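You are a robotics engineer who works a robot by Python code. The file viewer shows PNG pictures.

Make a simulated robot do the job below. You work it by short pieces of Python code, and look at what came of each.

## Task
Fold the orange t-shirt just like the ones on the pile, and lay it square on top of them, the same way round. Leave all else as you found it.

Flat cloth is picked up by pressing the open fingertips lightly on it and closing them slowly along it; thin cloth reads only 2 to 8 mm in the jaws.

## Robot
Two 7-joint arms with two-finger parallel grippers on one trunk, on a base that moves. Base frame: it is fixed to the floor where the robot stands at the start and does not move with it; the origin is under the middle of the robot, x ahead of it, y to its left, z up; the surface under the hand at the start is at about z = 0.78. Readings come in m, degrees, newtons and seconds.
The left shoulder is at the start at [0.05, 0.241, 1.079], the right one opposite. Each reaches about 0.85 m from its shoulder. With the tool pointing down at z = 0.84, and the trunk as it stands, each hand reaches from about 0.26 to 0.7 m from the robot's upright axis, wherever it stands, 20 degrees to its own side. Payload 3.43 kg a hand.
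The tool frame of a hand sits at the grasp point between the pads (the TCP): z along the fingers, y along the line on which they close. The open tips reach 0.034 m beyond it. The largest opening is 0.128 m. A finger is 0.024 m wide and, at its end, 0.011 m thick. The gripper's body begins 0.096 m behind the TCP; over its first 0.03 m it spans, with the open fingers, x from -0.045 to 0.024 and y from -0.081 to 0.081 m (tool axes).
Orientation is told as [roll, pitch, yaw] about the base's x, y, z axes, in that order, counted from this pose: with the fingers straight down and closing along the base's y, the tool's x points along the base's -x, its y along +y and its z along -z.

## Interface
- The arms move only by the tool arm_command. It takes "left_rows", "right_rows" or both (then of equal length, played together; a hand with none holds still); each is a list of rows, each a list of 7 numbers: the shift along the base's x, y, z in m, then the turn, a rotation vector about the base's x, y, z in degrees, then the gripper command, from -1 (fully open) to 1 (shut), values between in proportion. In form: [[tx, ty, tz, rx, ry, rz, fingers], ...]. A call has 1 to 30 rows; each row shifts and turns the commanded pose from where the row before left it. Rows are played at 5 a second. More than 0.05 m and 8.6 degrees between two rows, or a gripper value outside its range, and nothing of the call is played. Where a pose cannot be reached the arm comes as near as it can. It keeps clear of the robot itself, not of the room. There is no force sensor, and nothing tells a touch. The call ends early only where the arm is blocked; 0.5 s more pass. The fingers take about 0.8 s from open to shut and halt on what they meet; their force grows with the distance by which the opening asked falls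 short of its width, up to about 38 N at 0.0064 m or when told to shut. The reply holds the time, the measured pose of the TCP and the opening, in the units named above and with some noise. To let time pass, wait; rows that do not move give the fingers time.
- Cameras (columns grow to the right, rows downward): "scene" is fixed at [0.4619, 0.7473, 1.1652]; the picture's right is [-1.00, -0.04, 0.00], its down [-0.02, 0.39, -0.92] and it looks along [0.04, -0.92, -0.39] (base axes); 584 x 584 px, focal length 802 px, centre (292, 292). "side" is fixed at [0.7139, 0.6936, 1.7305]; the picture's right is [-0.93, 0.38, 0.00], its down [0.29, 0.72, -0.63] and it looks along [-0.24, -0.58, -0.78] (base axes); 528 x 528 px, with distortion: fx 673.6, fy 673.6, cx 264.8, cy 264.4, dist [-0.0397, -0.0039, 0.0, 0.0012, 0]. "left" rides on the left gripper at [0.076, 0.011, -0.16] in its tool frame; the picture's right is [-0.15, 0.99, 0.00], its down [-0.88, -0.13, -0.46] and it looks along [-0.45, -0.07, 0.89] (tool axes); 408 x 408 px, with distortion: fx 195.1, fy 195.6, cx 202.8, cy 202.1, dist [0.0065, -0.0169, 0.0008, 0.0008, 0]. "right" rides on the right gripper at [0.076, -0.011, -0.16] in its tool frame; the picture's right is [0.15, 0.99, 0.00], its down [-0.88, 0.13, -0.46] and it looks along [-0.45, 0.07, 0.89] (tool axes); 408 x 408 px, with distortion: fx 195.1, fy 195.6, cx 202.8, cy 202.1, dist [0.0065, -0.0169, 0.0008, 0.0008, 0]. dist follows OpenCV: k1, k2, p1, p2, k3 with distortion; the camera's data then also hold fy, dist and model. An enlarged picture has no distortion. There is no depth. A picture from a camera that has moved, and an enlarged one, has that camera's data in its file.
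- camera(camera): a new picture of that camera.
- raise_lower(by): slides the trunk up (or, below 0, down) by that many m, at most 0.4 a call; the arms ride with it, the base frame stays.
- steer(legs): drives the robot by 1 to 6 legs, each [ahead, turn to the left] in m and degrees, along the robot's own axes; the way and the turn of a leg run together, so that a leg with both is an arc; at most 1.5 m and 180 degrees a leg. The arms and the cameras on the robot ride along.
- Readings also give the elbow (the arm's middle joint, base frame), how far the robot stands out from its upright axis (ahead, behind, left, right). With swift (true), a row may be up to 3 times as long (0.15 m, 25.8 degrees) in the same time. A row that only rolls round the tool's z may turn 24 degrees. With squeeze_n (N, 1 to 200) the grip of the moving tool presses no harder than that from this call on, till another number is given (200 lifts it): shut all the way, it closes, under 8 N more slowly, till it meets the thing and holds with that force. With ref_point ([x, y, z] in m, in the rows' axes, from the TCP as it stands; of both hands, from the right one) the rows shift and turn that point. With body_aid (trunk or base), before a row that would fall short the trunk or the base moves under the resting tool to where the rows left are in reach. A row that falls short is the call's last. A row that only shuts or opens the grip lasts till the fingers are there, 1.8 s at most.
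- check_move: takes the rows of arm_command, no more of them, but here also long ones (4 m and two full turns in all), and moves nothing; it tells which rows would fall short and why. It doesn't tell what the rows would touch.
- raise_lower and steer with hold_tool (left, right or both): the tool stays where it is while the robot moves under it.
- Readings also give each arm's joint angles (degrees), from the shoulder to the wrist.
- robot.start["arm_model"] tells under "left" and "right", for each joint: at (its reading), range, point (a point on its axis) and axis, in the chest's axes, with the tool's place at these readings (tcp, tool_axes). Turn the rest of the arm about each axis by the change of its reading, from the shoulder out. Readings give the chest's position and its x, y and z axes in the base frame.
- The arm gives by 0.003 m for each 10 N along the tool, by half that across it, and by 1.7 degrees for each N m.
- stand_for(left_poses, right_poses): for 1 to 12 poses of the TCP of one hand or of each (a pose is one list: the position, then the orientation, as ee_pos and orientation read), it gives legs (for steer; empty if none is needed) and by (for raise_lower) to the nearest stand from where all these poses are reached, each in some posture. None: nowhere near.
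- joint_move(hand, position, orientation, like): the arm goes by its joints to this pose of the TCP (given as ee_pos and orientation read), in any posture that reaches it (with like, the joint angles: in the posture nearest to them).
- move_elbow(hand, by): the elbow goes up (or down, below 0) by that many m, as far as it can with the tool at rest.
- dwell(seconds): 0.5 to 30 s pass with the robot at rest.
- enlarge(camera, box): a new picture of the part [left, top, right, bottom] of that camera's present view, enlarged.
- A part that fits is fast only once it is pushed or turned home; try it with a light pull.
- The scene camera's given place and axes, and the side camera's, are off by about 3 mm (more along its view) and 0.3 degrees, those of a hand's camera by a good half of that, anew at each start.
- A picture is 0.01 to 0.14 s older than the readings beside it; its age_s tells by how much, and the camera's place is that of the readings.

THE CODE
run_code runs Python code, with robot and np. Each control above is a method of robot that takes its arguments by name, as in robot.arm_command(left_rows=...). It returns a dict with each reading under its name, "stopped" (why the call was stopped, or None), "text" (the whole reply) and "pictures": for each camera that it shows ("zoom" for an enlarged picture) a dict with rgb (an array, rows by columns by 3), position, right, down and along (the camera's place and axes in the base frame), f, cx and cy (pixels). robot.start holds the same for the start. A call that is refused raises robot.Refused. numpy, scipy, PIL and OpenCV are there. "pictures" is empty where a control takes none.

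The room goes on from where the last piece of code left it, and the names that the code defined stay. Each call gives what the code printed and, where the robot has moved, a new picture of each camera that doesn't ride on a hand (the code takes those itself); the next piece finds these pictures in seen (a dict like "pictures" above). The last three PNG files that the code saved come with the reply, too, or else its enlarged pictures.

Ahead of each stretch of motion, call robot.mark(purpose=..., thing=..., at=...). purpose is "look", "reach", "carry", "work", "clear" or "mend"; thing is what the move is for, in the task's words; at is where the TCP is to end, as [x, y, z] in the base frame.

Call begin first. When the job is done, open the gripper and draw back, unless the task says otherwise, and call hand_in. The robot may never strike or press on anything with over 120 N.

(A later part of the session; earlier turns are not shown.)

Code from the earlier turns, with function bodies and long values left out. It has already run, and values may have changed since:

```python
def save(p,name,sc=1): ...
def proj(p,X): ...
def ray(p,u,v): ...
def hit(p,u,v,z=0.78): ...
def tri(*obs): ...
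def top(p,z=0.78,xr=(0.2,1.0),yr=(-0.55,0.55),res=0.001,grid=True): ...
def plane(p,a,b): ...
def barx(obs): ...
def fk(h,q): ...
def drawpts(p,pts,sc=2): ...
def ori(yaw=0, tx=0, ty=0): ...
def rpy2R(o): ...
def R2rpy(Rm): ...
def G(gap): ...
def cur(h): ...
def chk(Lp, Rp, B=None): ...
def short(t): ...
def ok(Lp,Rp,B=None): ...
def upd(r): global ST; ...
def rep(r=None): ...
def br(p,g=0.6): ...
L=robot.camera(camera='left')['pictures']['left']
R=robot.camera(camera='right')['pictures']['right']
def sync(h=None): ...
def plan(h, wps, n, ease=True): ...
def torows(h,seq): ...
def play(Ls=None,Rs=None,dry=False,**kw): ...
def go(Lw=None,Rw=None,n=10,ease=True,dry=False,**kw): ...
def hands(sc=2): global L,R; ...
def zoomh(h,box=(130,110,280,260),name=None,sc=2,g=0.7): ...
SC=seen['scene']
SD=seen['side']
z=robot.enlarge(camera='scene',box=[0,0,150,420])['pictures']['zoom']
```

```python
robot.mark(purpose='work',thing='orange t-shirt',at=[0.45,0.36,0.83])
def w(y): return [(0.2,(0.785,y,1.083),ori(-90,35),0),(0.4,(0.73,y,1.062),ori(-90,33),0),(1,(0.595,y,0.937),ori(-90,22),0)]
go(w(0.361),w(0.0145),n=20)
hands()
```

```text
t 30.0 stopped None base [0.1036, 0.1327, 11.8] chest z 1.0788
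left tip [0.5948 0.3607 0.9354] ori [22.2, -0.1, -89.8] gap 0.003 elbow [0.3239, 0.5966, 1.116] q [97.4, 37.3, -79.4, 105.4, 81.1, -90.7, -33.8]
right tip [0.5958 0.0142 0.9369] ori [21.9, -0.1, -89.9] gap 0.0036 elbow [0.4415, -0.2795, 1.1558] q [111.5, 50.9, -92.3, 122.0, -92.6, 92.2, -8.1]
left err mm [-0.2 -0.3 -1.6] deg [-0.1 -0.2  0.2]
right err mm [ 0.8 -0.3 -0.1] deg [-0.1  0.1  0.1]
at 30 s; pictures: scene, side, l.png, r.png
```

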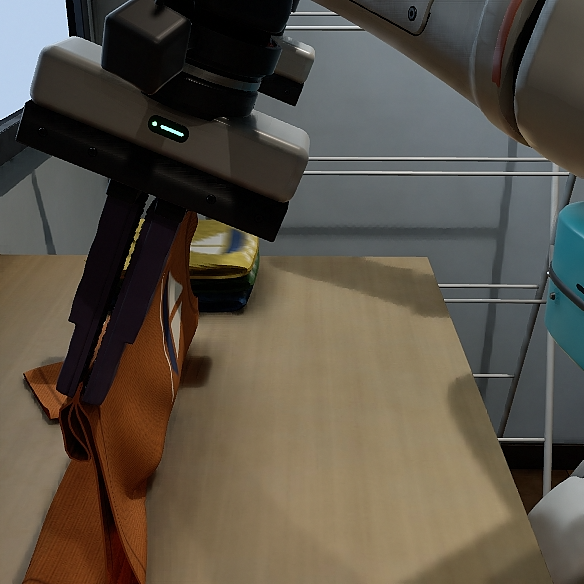

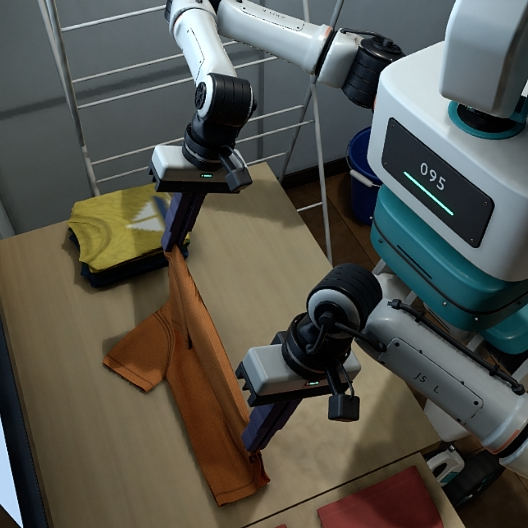

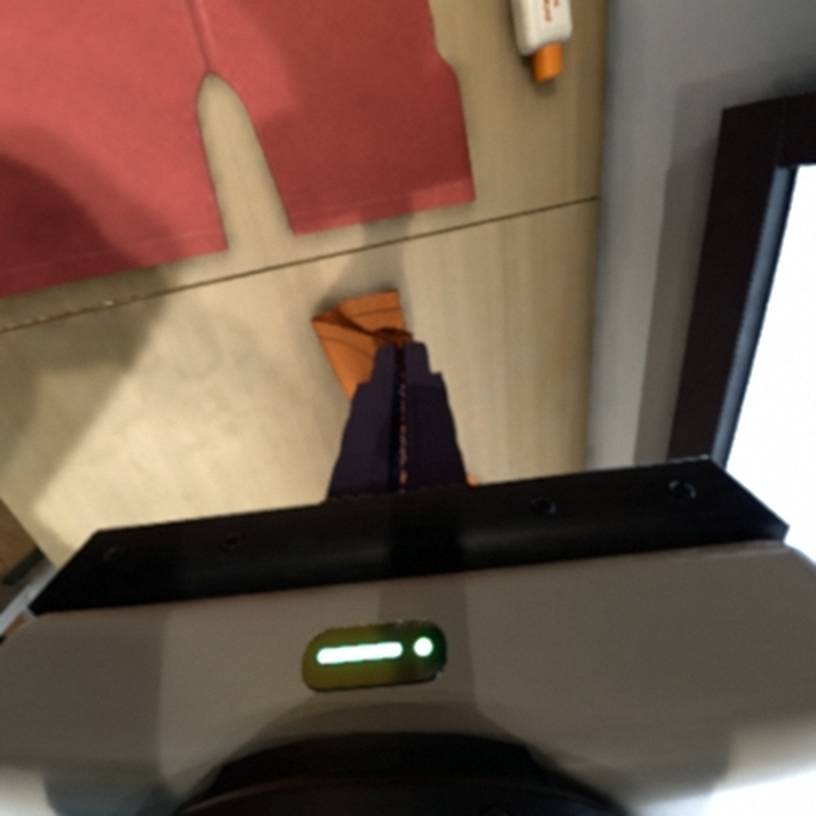

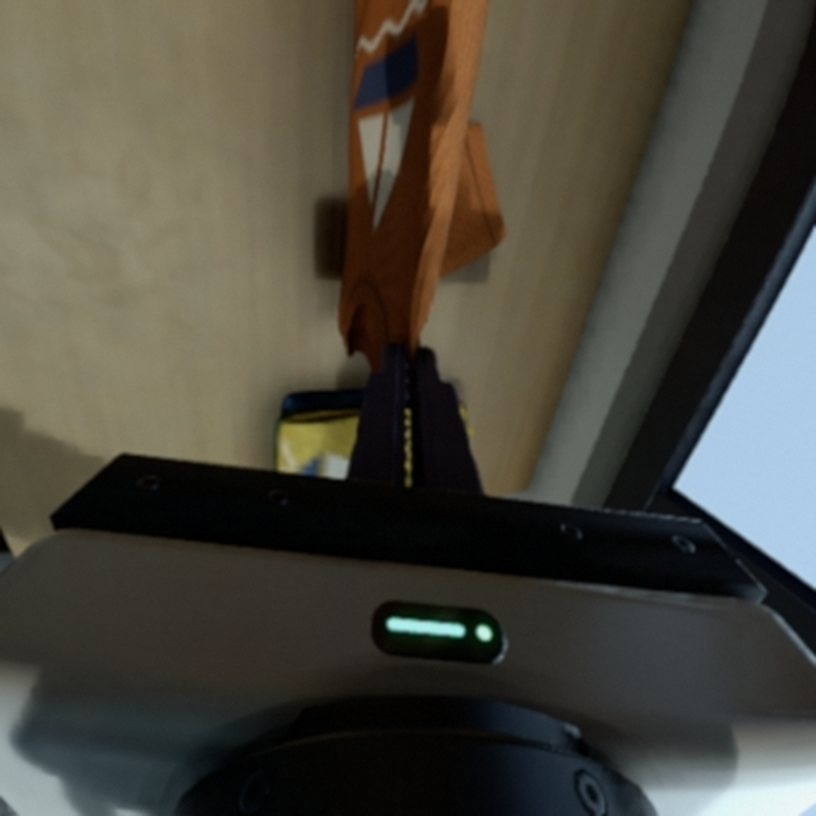

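```python
SC=seen['scene']; SD=seen['side']
print('sleeve tip',hit(SD,103,362,0.786),'hem',hit(SD,220,505,0.786))
z=robot.enlarge(camera='side',box=[80,230,290,520])['pictures']['zoom']; save(br(z,0.7),'z1.png',2)
z=robot.enlarge(camera='scene',box=[0,330,250,584])['pictures']['zoom']; save(br(z,0.7),'z2.png',1.6)
zoomh('right',(140,20,300,200));
```

```text
sleeve tip [0.74511021 0.07443849 0.786     ] hem [0.64798275 0.36412718 0.786     ]
at 30 s; pictures: z1.png, z2.png, z_right.png
```

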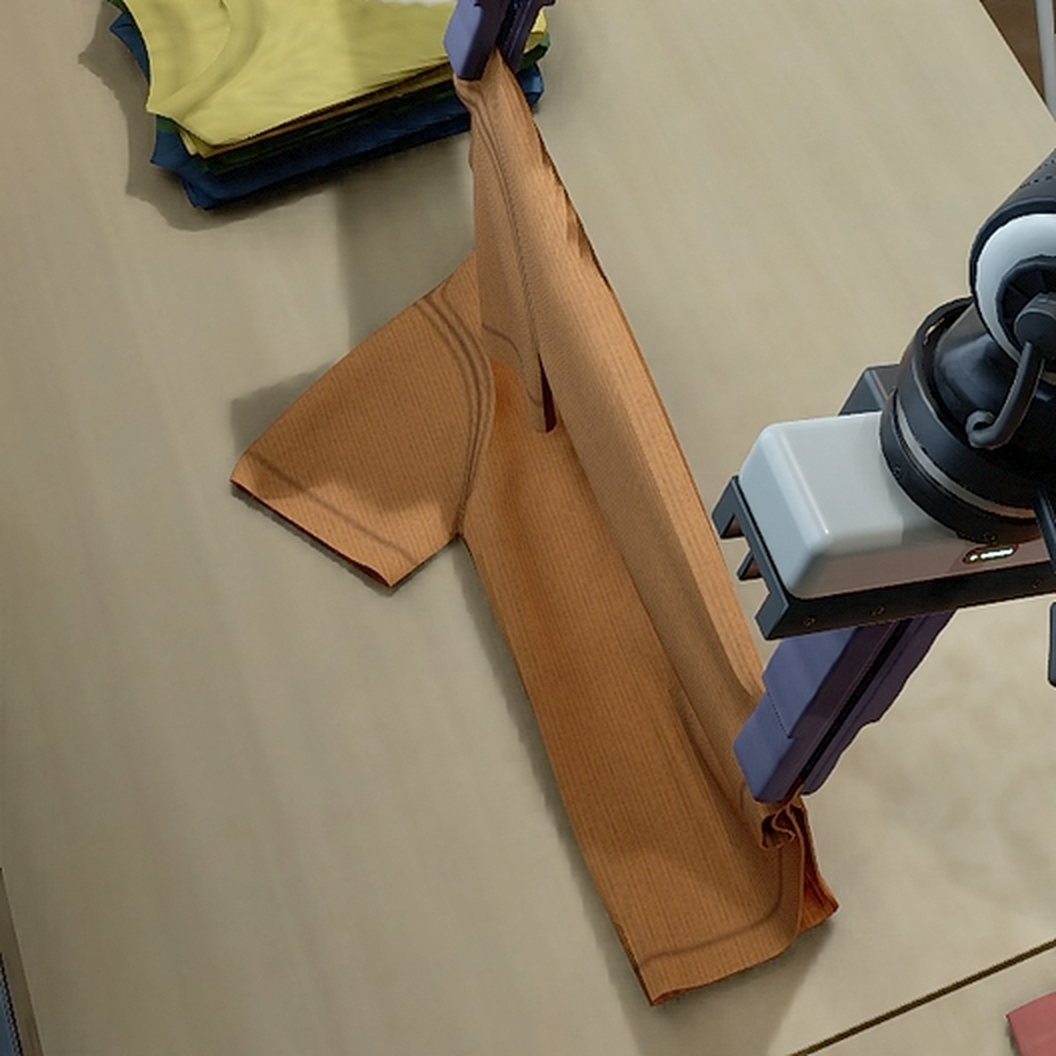

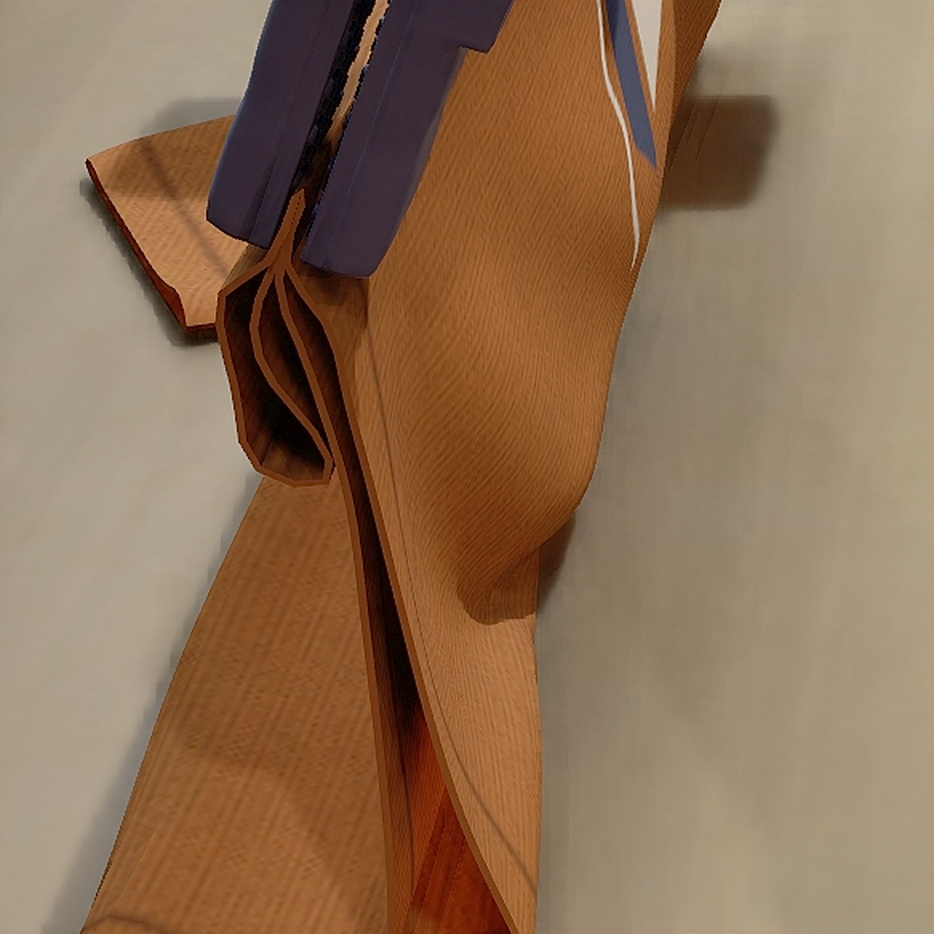

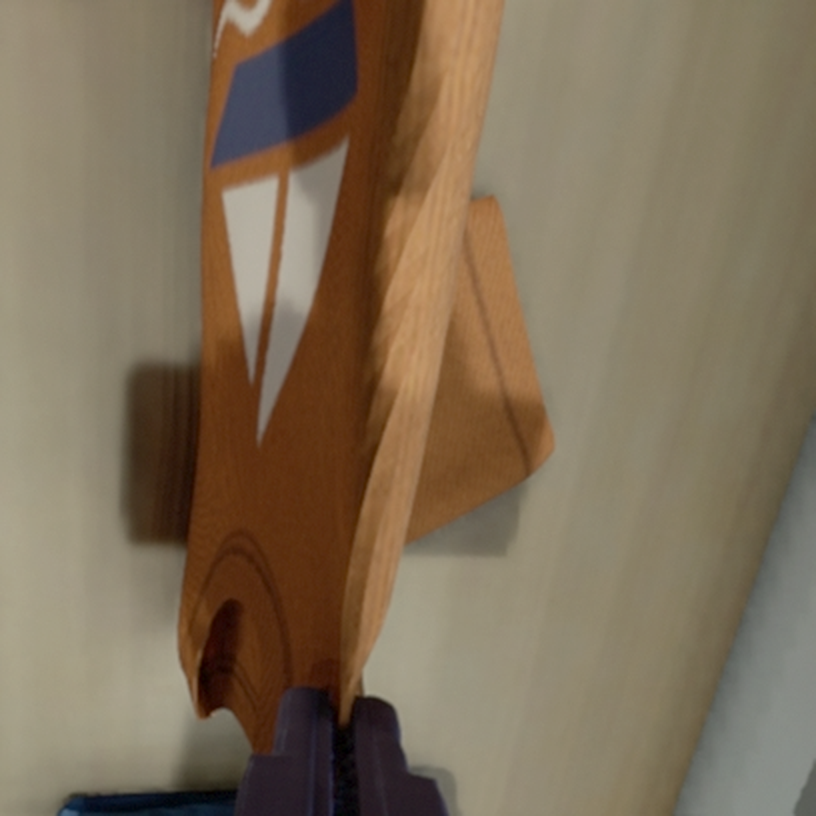

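```python
robot.mark(purpose='work',thing='orange t-shirt',at=[0.432,0.36,0.831])
def w(y,a): return [(0.33,(0.525,y,0.917),ori(-90,15),0),(0.66,(0.466,y,0.86),ori(-90,(a+13)/2),0),(0.88,(0.44,y,0.815),ori(-90,a+1),0),(1,(0.432,y,0.797),ori(-90,a),0)]
go(w(0.361,14),w(0.0145,3),n=16)
hands()
z=robot.enlarge(camera='side',box=[80,220,380,520])['pictures']['zoom']; save(br(z,0.7),'z1.png',2)
```

```text
t 34.0 stopped None base [0.1036, 0.1327, 11.8] chest z 1.0782
left tip [0.432  0.3588 0.7969] ori [14.0, 0.0, -89.9] gap 0.003 elbow [0.2659, 0.6416, 1.0544] q [83.3, 50.9, -87.8, 136.7, 71.5, -87.2, -15.6]
right tip [0.4312 0.0148 0.7976] ori [3.0, -0.3, -89.9] gap 0.0036 elbow [0.4484, -0.2829, 1.1045] q [98.0, 52.0, -101.1, 140.9, -93.6, 84.0, 10.3]
left err mm [ 0.  -2.2 -0.1] deg [0.  0.  0.1]
right err mm [-0.8  0.3  0.6] deg [-0.3 -0.   0.1]
at 34 s; pictures: scene, side, l.png, r.png, z1.png
```

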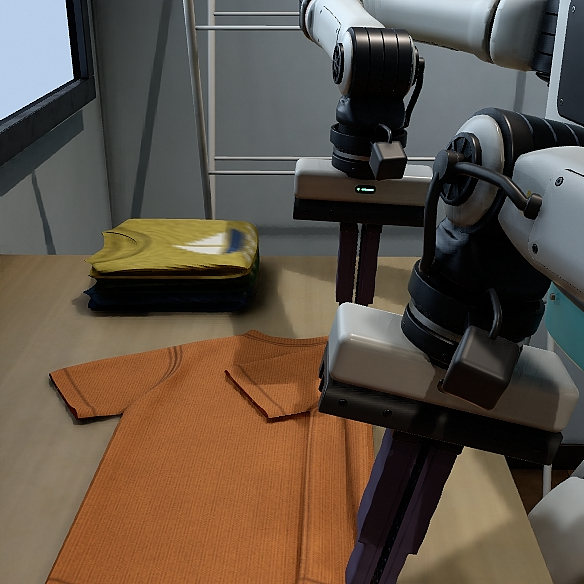

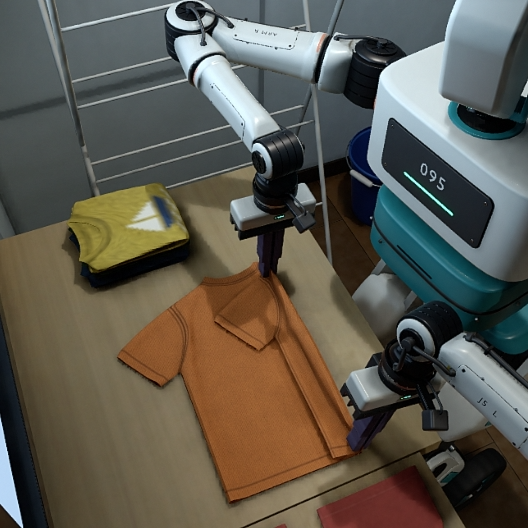

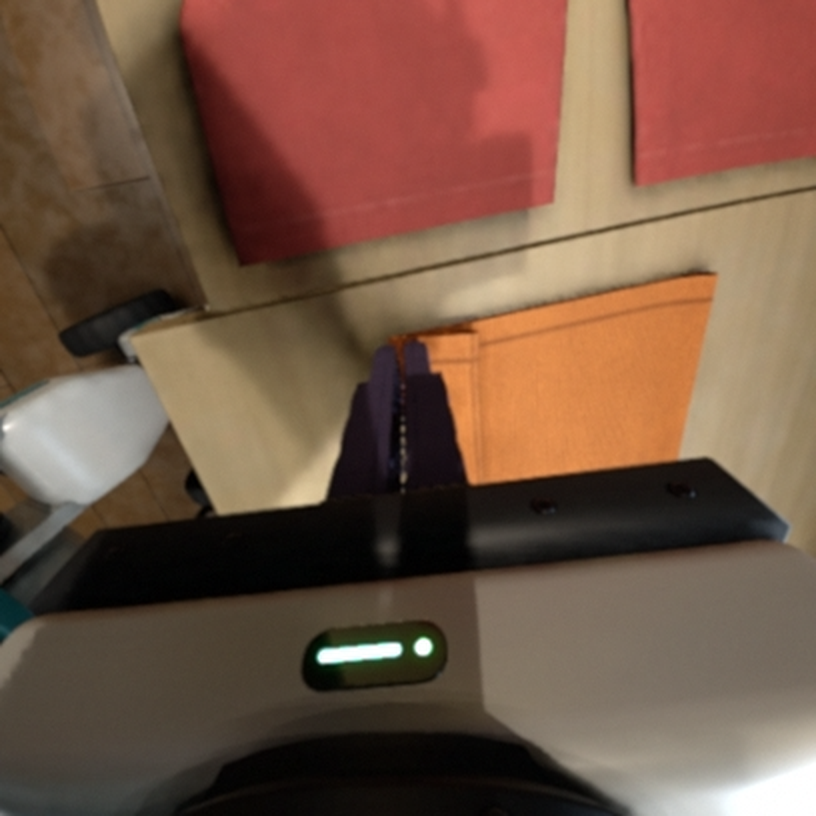

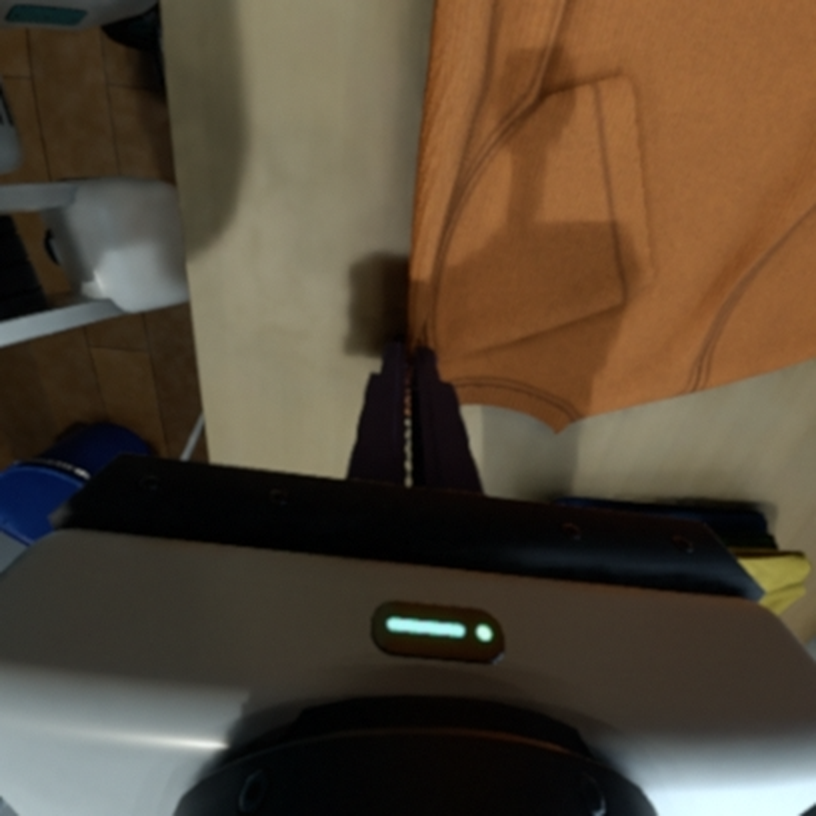

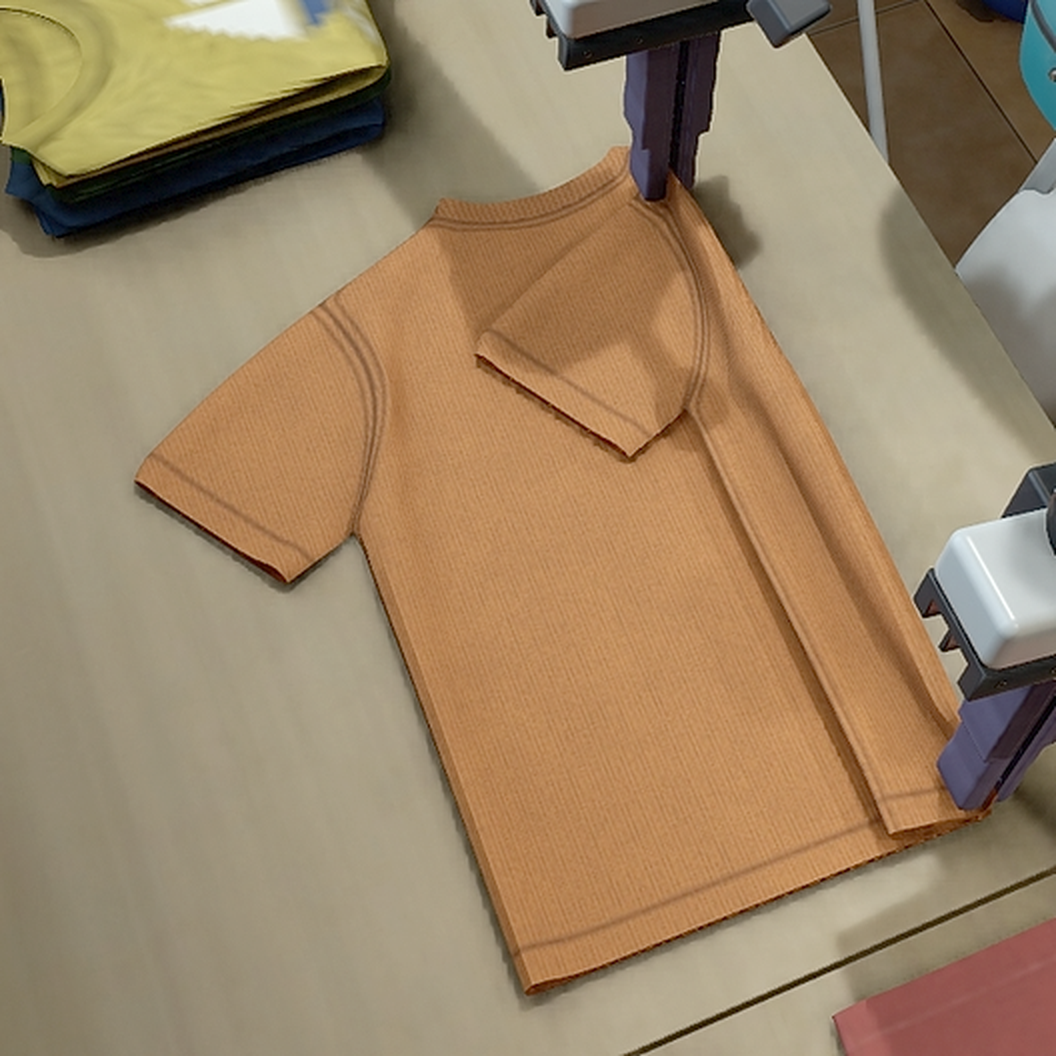

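```python
robot.mark(purpose='clear',thing='orange t-shirt',at=[0.42,0.36,0.87])
def w(y,dx,a): return [(0.15,(0.430,y,0.797),None,0.008),(0.6,(0.432-dx,y,0.799),ori(-90,a),0.036),(1,(0.432-dx-0.004,y,0.83),ori(-90,a-2),0.04)]
go(w(0.361,0.017,10),w(0.0145,0.017,0),n=10,ease=False)
hands()
z=robot.enlarge(camera='side',box=[80,220,380,520])['pictures']['zoom']; save(br(z,0.7),'z1.png',2)
```

```text
t 36.8 stopped None base [0.1036, 0.1327, 11.8] chest z 1.0782
left tip [0.41   0.3604 0.8297] ori [8.0, 0.2, -89.9] gap 0.0404 elbow [0.2689, 0.6429, 1.073] q [87.6, 50.2, -83.1, 135.7, 84.9, -92.6, -16.5]
right tip [0.4099 0.0154 0.8302] ori [-2.2, 0.0, -89.9] gap 0.0394 elbow [0.4465, -0.2832, 1.1165] q [100.9, 52.6, -95.9, 140.3, -81.5, 86.3, 8.5]
left err mm [-1.  -0.6 -0.3] deg [0.2 0.  0.1]
right err mm [-1.1  0.9  0.2] deg [-0.   0.2  0.1]
at 37 s; pictures: scene, side, l.png, r.png, z1.png
```

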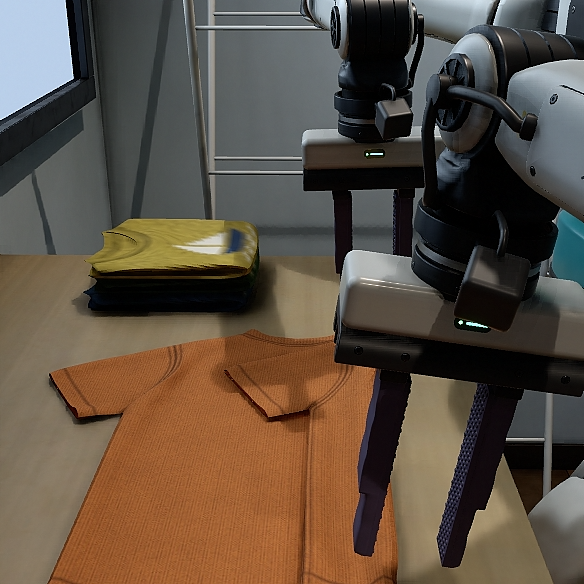

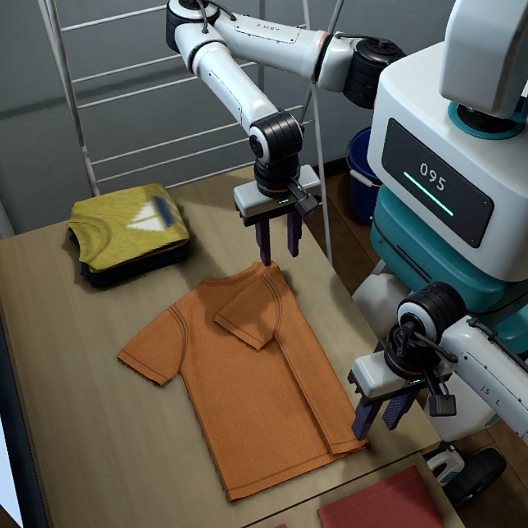

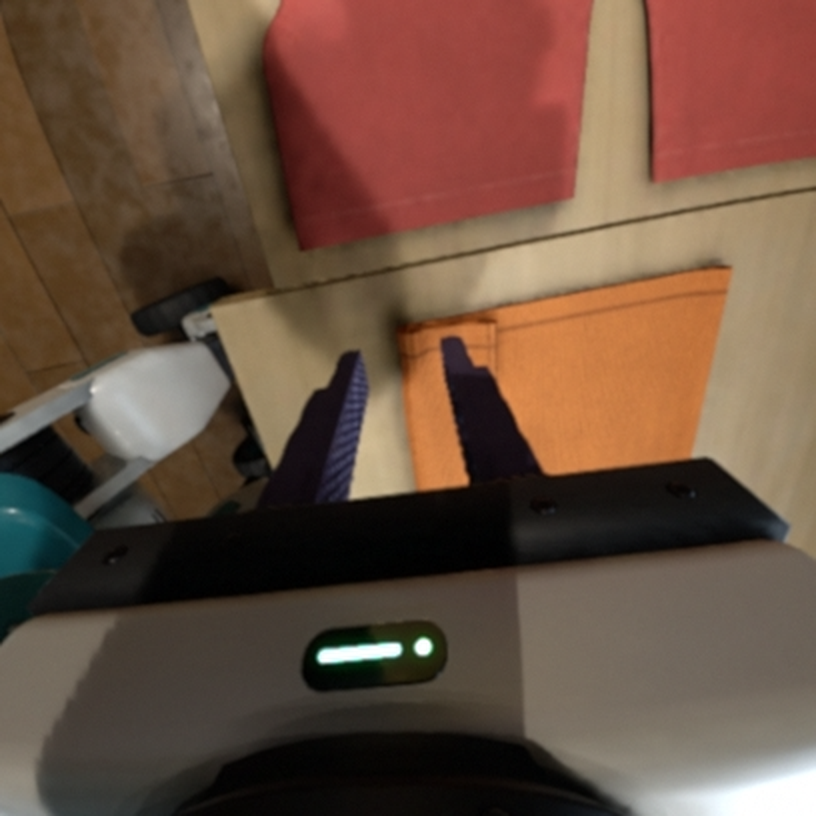

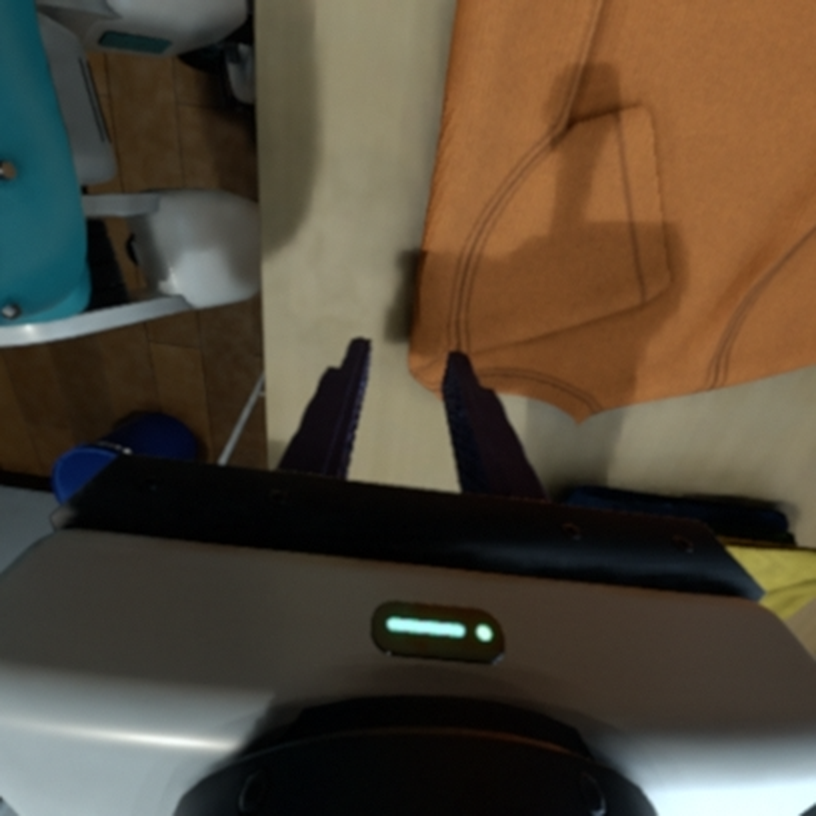

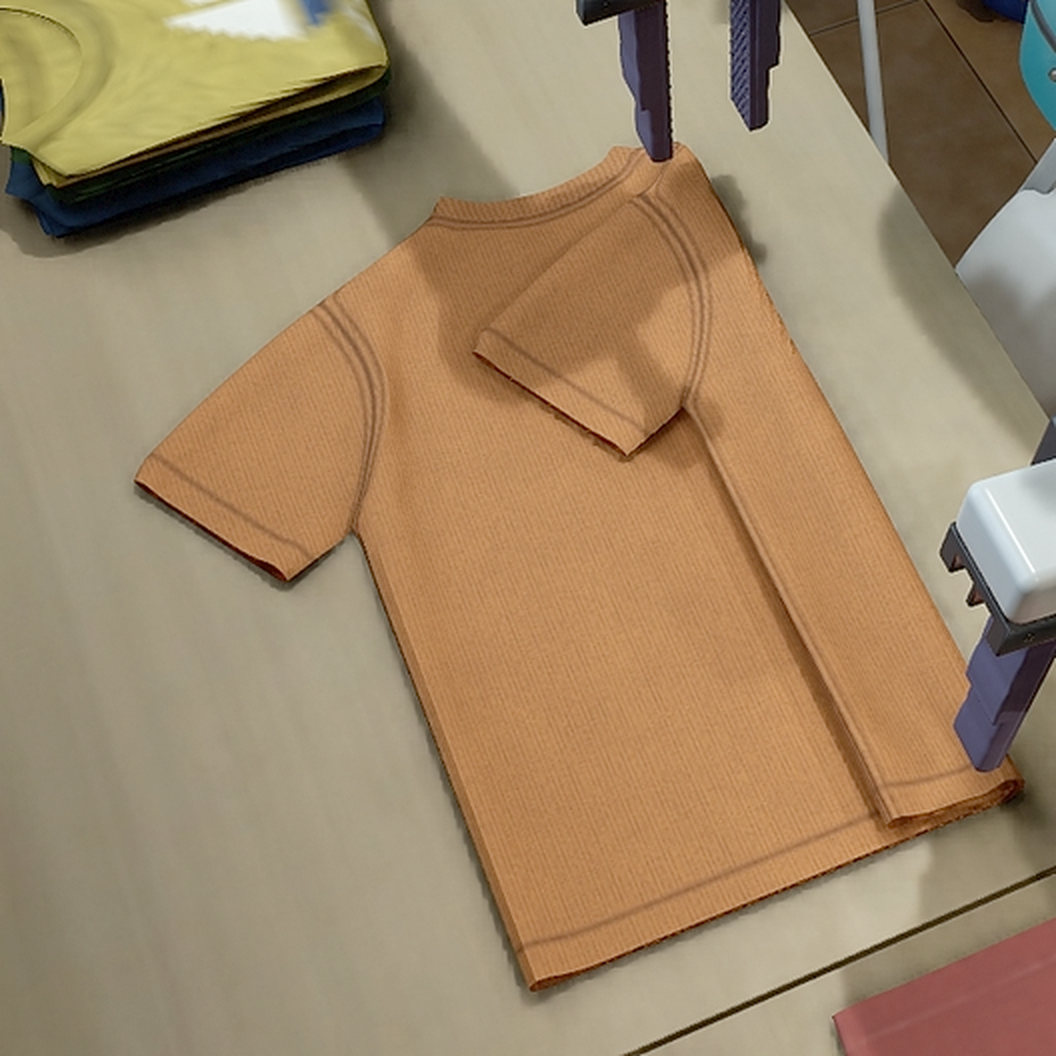

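```python
zs=robot.enlarge(camera='side',box=[80,220,380,520])['pictures']['zoom']
save(top(zs,z=0.786,xr=(0.35,0.80),yr=(-0.08,0.42),res=0.0005),'t1.png')
a=top(L,z=0.786,xr=(0.35,0.80),yr=(0.22,0.42),res=0.0005); b=top(R,z=0.786,xr=(0.35,0.80),yr=(-0.08,0.22),res=0.0005)
save(np.hstack([a,b]),'t2.png')
z=robot.enlarge(camera='side',box=[315,420,380,485])['pictures']['zoom']; save(br(z,0.7),'z1.png',1.5)
```

```text
at 37 s; pictures: t1.png, t2.png, z1.png
```

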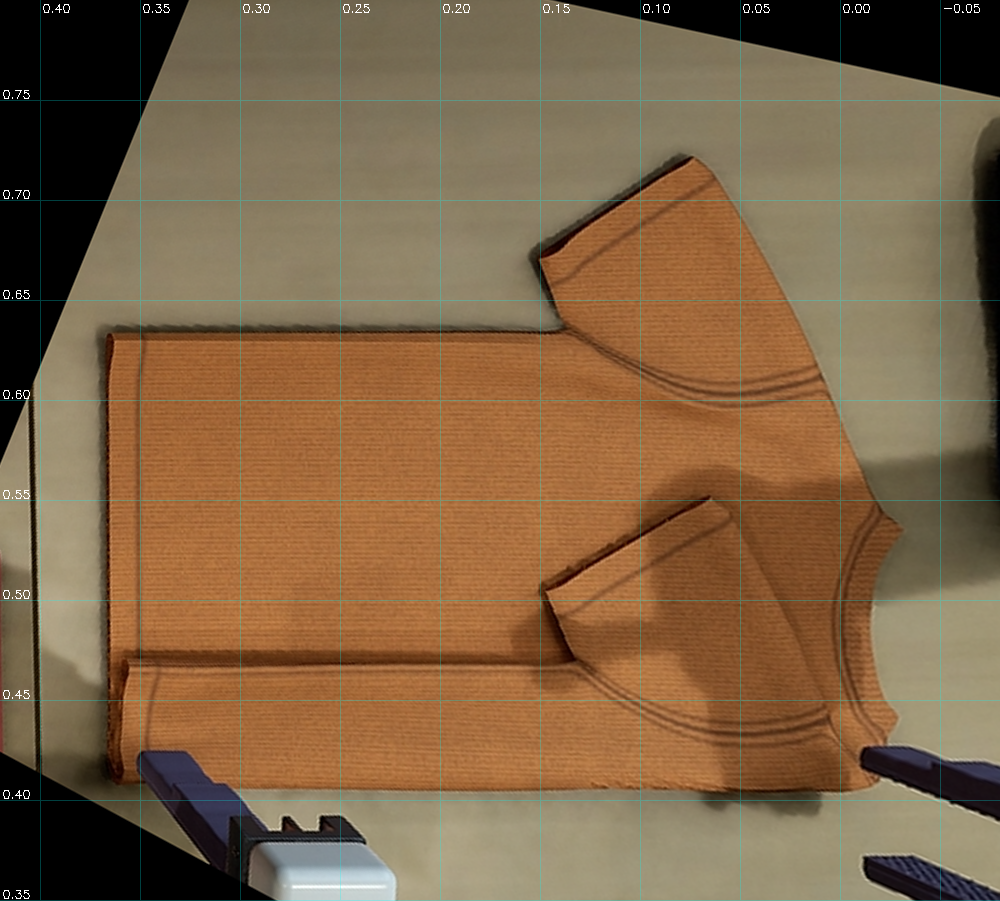

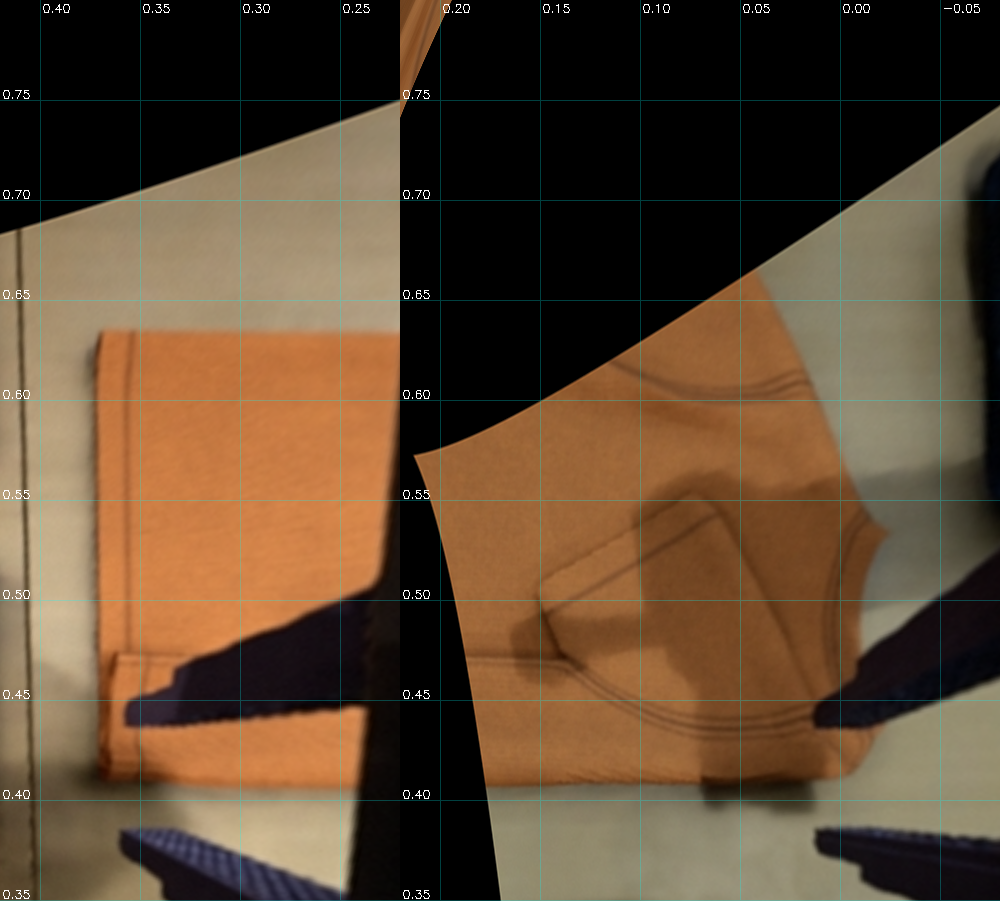

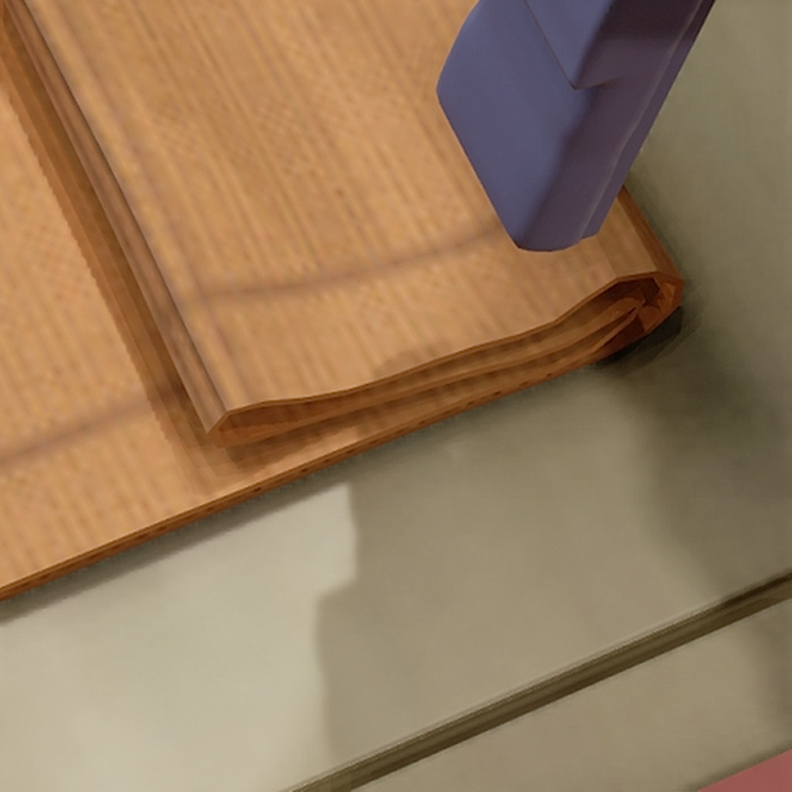

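```python
robot.mark(purpose='reach',thing='orange t-shirt',at=[0.616,0.357,0.816])
go([(0.6,(0.56,0.359,0.835),ori(-90,2),0.032),(1,(0.615,0.358,0.800),ori(-90),0.032)],
   [(0.6,(0.62,0.062,0.845),ori(-90),0.034),(1,(0.699,0.082,0.801),ori(-90),0.034)],n=13)
hands()
zl=zoomh('left',(120,100,290,270)); zr=zoomh('right',(120,100,290,270))
a=top(zl,z=0.785,xr=(0.56,0.68),yr=(0.30,0.40),res=0.0002); b=top(zr,z=0.787,xr=(0.64,0.76),yr=(0.03,0.15),res=0.0002)
save(np.hstack([a,b]),'t2.png')
```

```text
t 39.9 stopped None base [0.1036, 0.1327, 11.8] chest z 1.0792
left tip [0.6141 0.3559 0.7993] ori [0.1, -0.1, -90.1] gap 0.0321 elbow [0.3732, 0.5344, 1.0618] q [86.2, 22.8, -85.8, 74.8, 86.0, -91.6, -49.8]
right tip [0.6988 0.0822 0.8008] ori [-0.2, -0.2, -90.0] gap 0.0344 elbow [0.5117, -0.1495, 1.0944] q [93.4, 24.9, -97.6, 67.8, -84.8, 85.8, -35.9]
left err mm [-0.9 -2.1 -0.7] deg [-0.1 -0.1 -0.1]
right err mm [-0.2  0.2 -0.2] deg [-0.2  0.2 -0. ]
at 40 s; pictures: scene, side, z_left.png, z_right.png, t2.png
```

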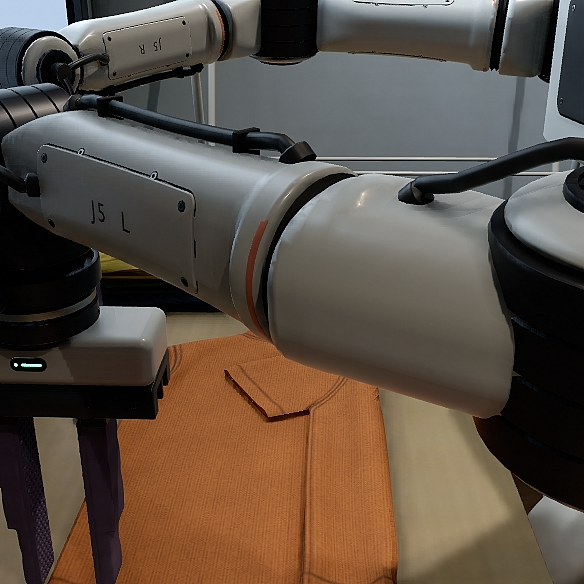

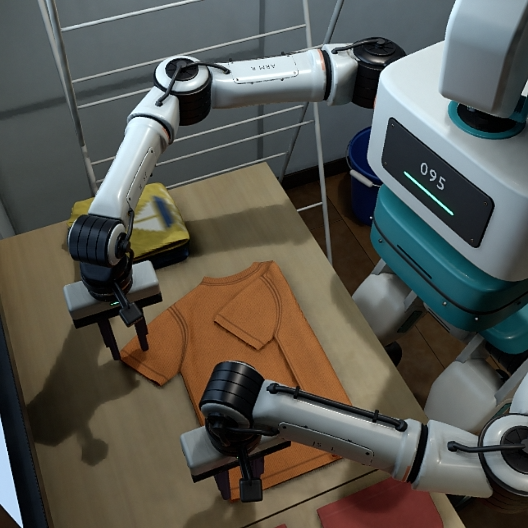

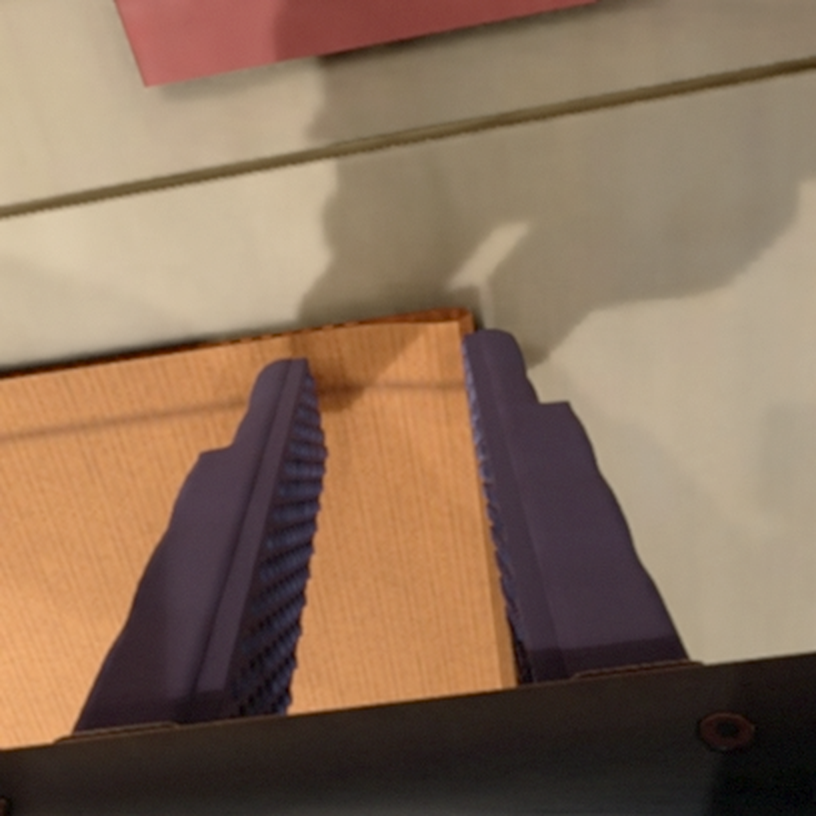

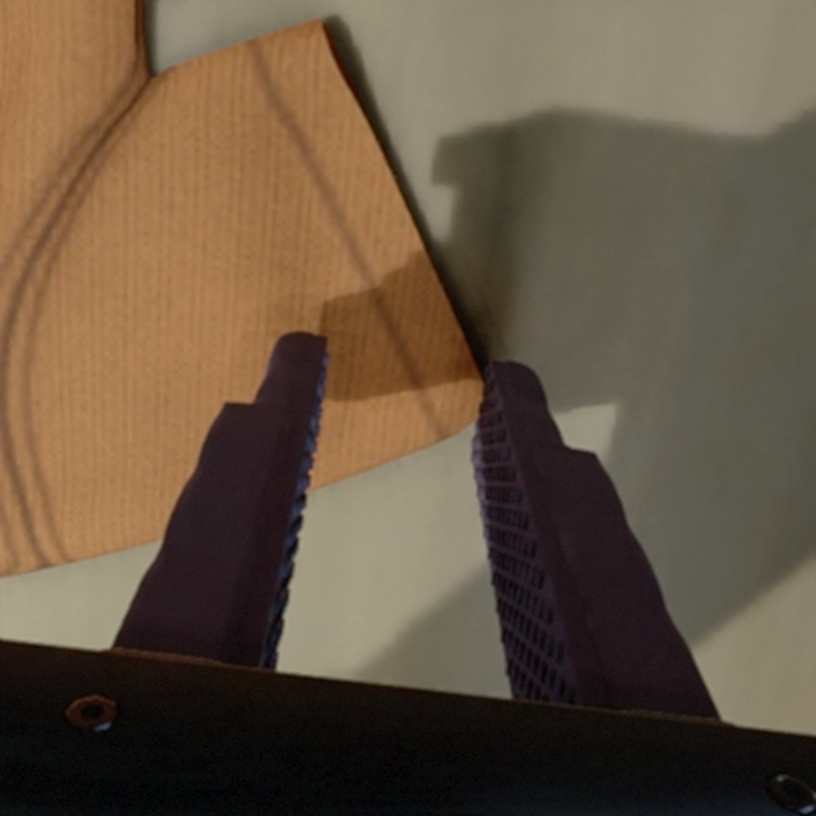

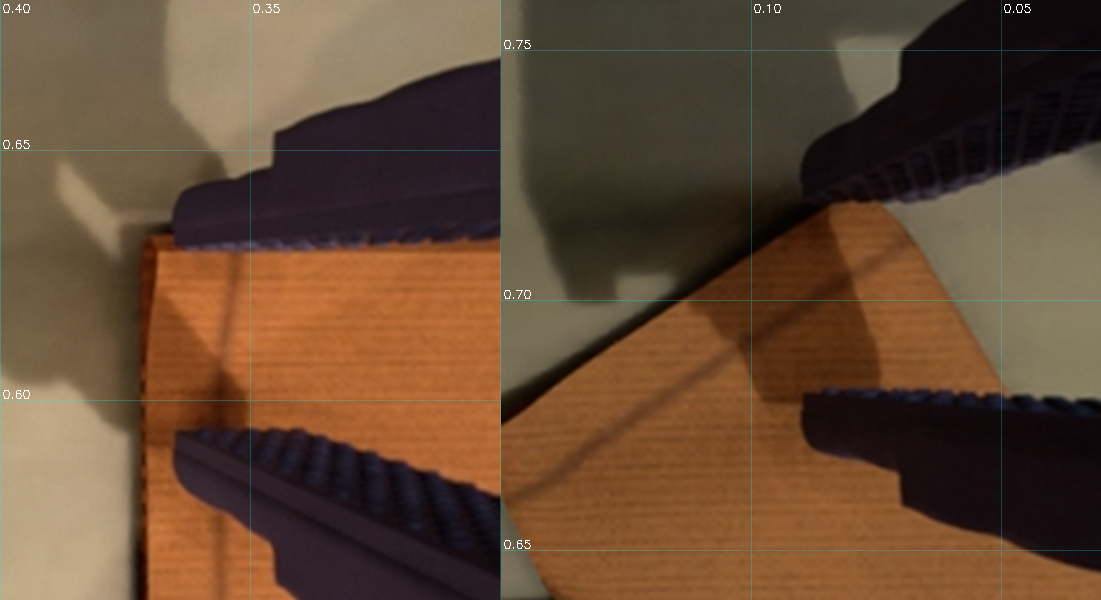

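```python
robot.mark(purpose='reach',thing='orange t-shirt',at=[0.60,0.357,0.816])
Ls=plan('left',[(0.2,(0.6135,0.359,0.787),None,None),(0.33,(0.6135,0.359,0.7812),None,None),(0.4,None,None,None),(0.9,(0.600,0.359,0.7815),None,0.0),(1,None,None,None)],15,ease=False)
Rs=plan('right',[(0.2,(0.695,0.083,0.787),None,None),(0.33,(0.695,0.083,0.7795),None,None),(0.4,None,None,None),(0.9,(0.6805,0.083,0.7798),None,0.0),(1,None,None,None)],15,ease=False)
play(Ls,Rs)
zl=zoomh('left',(120,100,290,270)); zr=zoomh('right',(120,100,290,270))
```

```text
t 48.6 stopped None base [0.1036, 0.1327, 11.8] chest z 1.0778
left tip [0.6005 0.3582 0.7823] ori [0.3, -0.2, -90.2] gap 0.004 elbow [0.3659, 0.5472, 1.055] q [85.7, 25.2, -88.0, 79.5, 86.0, -89.2, -47.4]
right tip [0.6811 0.0835 0.7825] ori [0.3, -0.1, -89.8] gap 0.0029 elbow [0.508, -0.1579, 1.0863] q [92.1, 27.1, -98.2, 74.1, -86.5, 83.5, -31.9]
left err mm [ 0.5 -0.8  0.8] deg [-0.2 -0.3 -0.2]
right err mm [0.6 0.5 2.7] deg [-0.1 -0.3  0.2]
at 49 s; pictures: scene, side, z_left.png, z_right.png
```

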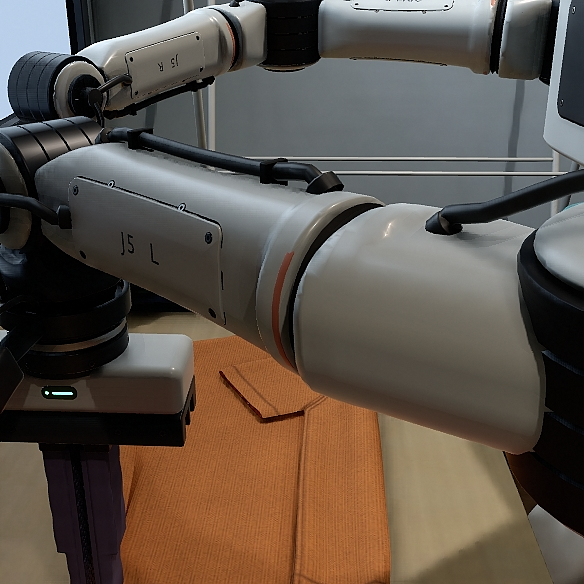

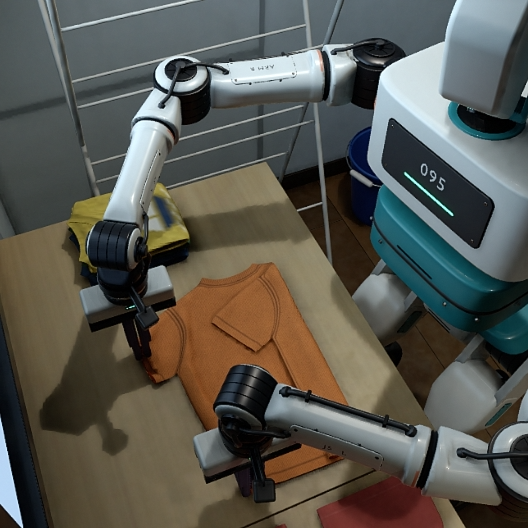

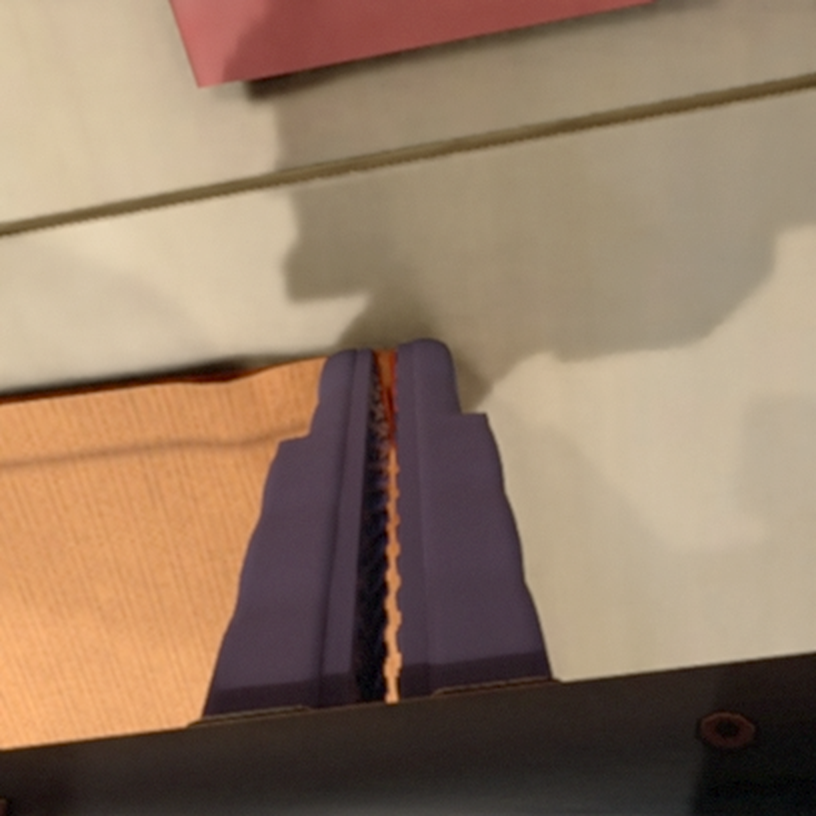

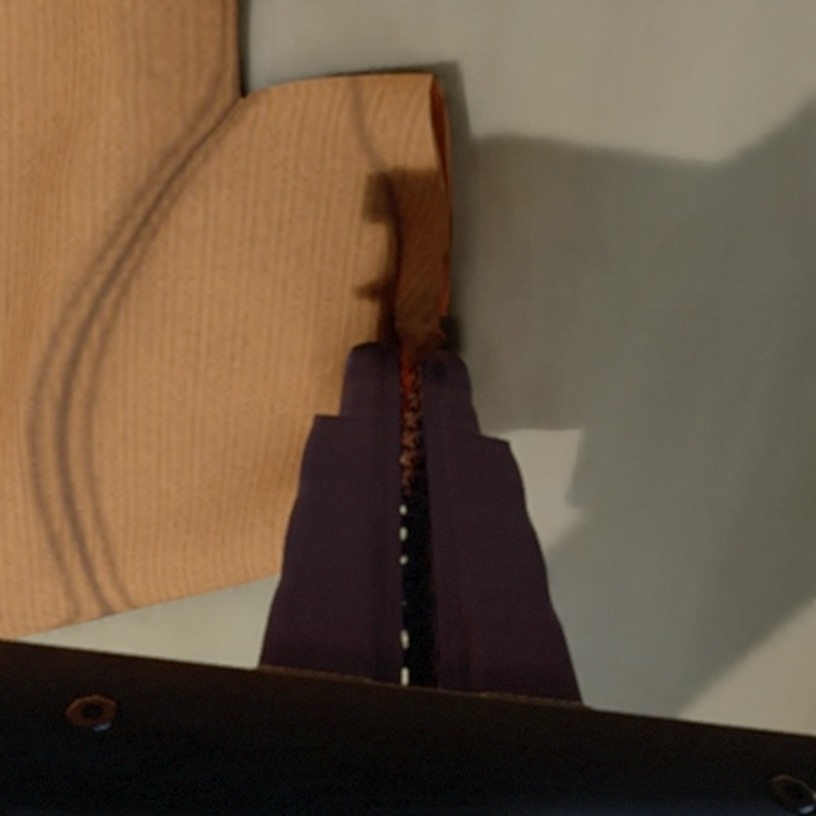

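```python
robot.mark(purpose='work',thing='orange t-shirt',at=[0.53,0.358,0.825])
def arc(xm,xf,y,th,lean,z0=0.783,k=0.92,back=0.02):
    out=[]
    for t in th:
        a=np.radians(t); xp=xf-back*np.sin(a); r=xm-xp
        out.append((np.array([xp+r*np.cos(a),y,z0+k*r*np.sin(a)+0.014*t/180]),ori(-90,lean*t/180),0.0))
    return out
u=np.arange(1,19)/18; th=150*(0.5*u+0.5*(3*u*u-2*u**3))
play(arc(0.600,0.5755,0.359,th,42,back=0.024),arc(0.6805,0.5755,0.083,th,12))
hands()
zs=robot.enlarge(camera='side',box=[130,230,400,500])['pictures']['zoom']; save(br(zs,0.7),'z1.png',2)
```

```text
t 52.7 stopped None base [0.1036, 0.1327, 11.8] chest z 1.0788
left tip [0.5311 0.3575 0.8113] ori [34.9, 0.2, -90.0] gap 0.0039 elbow [0.2736, 0.6371, 1.043] q [80.9, 49.1, -91.2, 133.9, 46.1, -79.4, -12.8]
right tip [0.4662 0.0821 0.8486] ori [9.7, -0.3, -90.0] gap 0.0029 elbow [0.4867, -0.2062, 1.1442] q [104.9, 36.2, -96.7, 132.0, -88.8, 86.6, 16.9]
left err mm [-0.8 -1.5 -0.1] deg [0.2 0.1 0. ]
right err mm [ 0.3 -0.9  1. ] deg [-0.3  0.3 -0. ]
at 53 s; pictures: scene, side, l.png, r.png, z1.png
```

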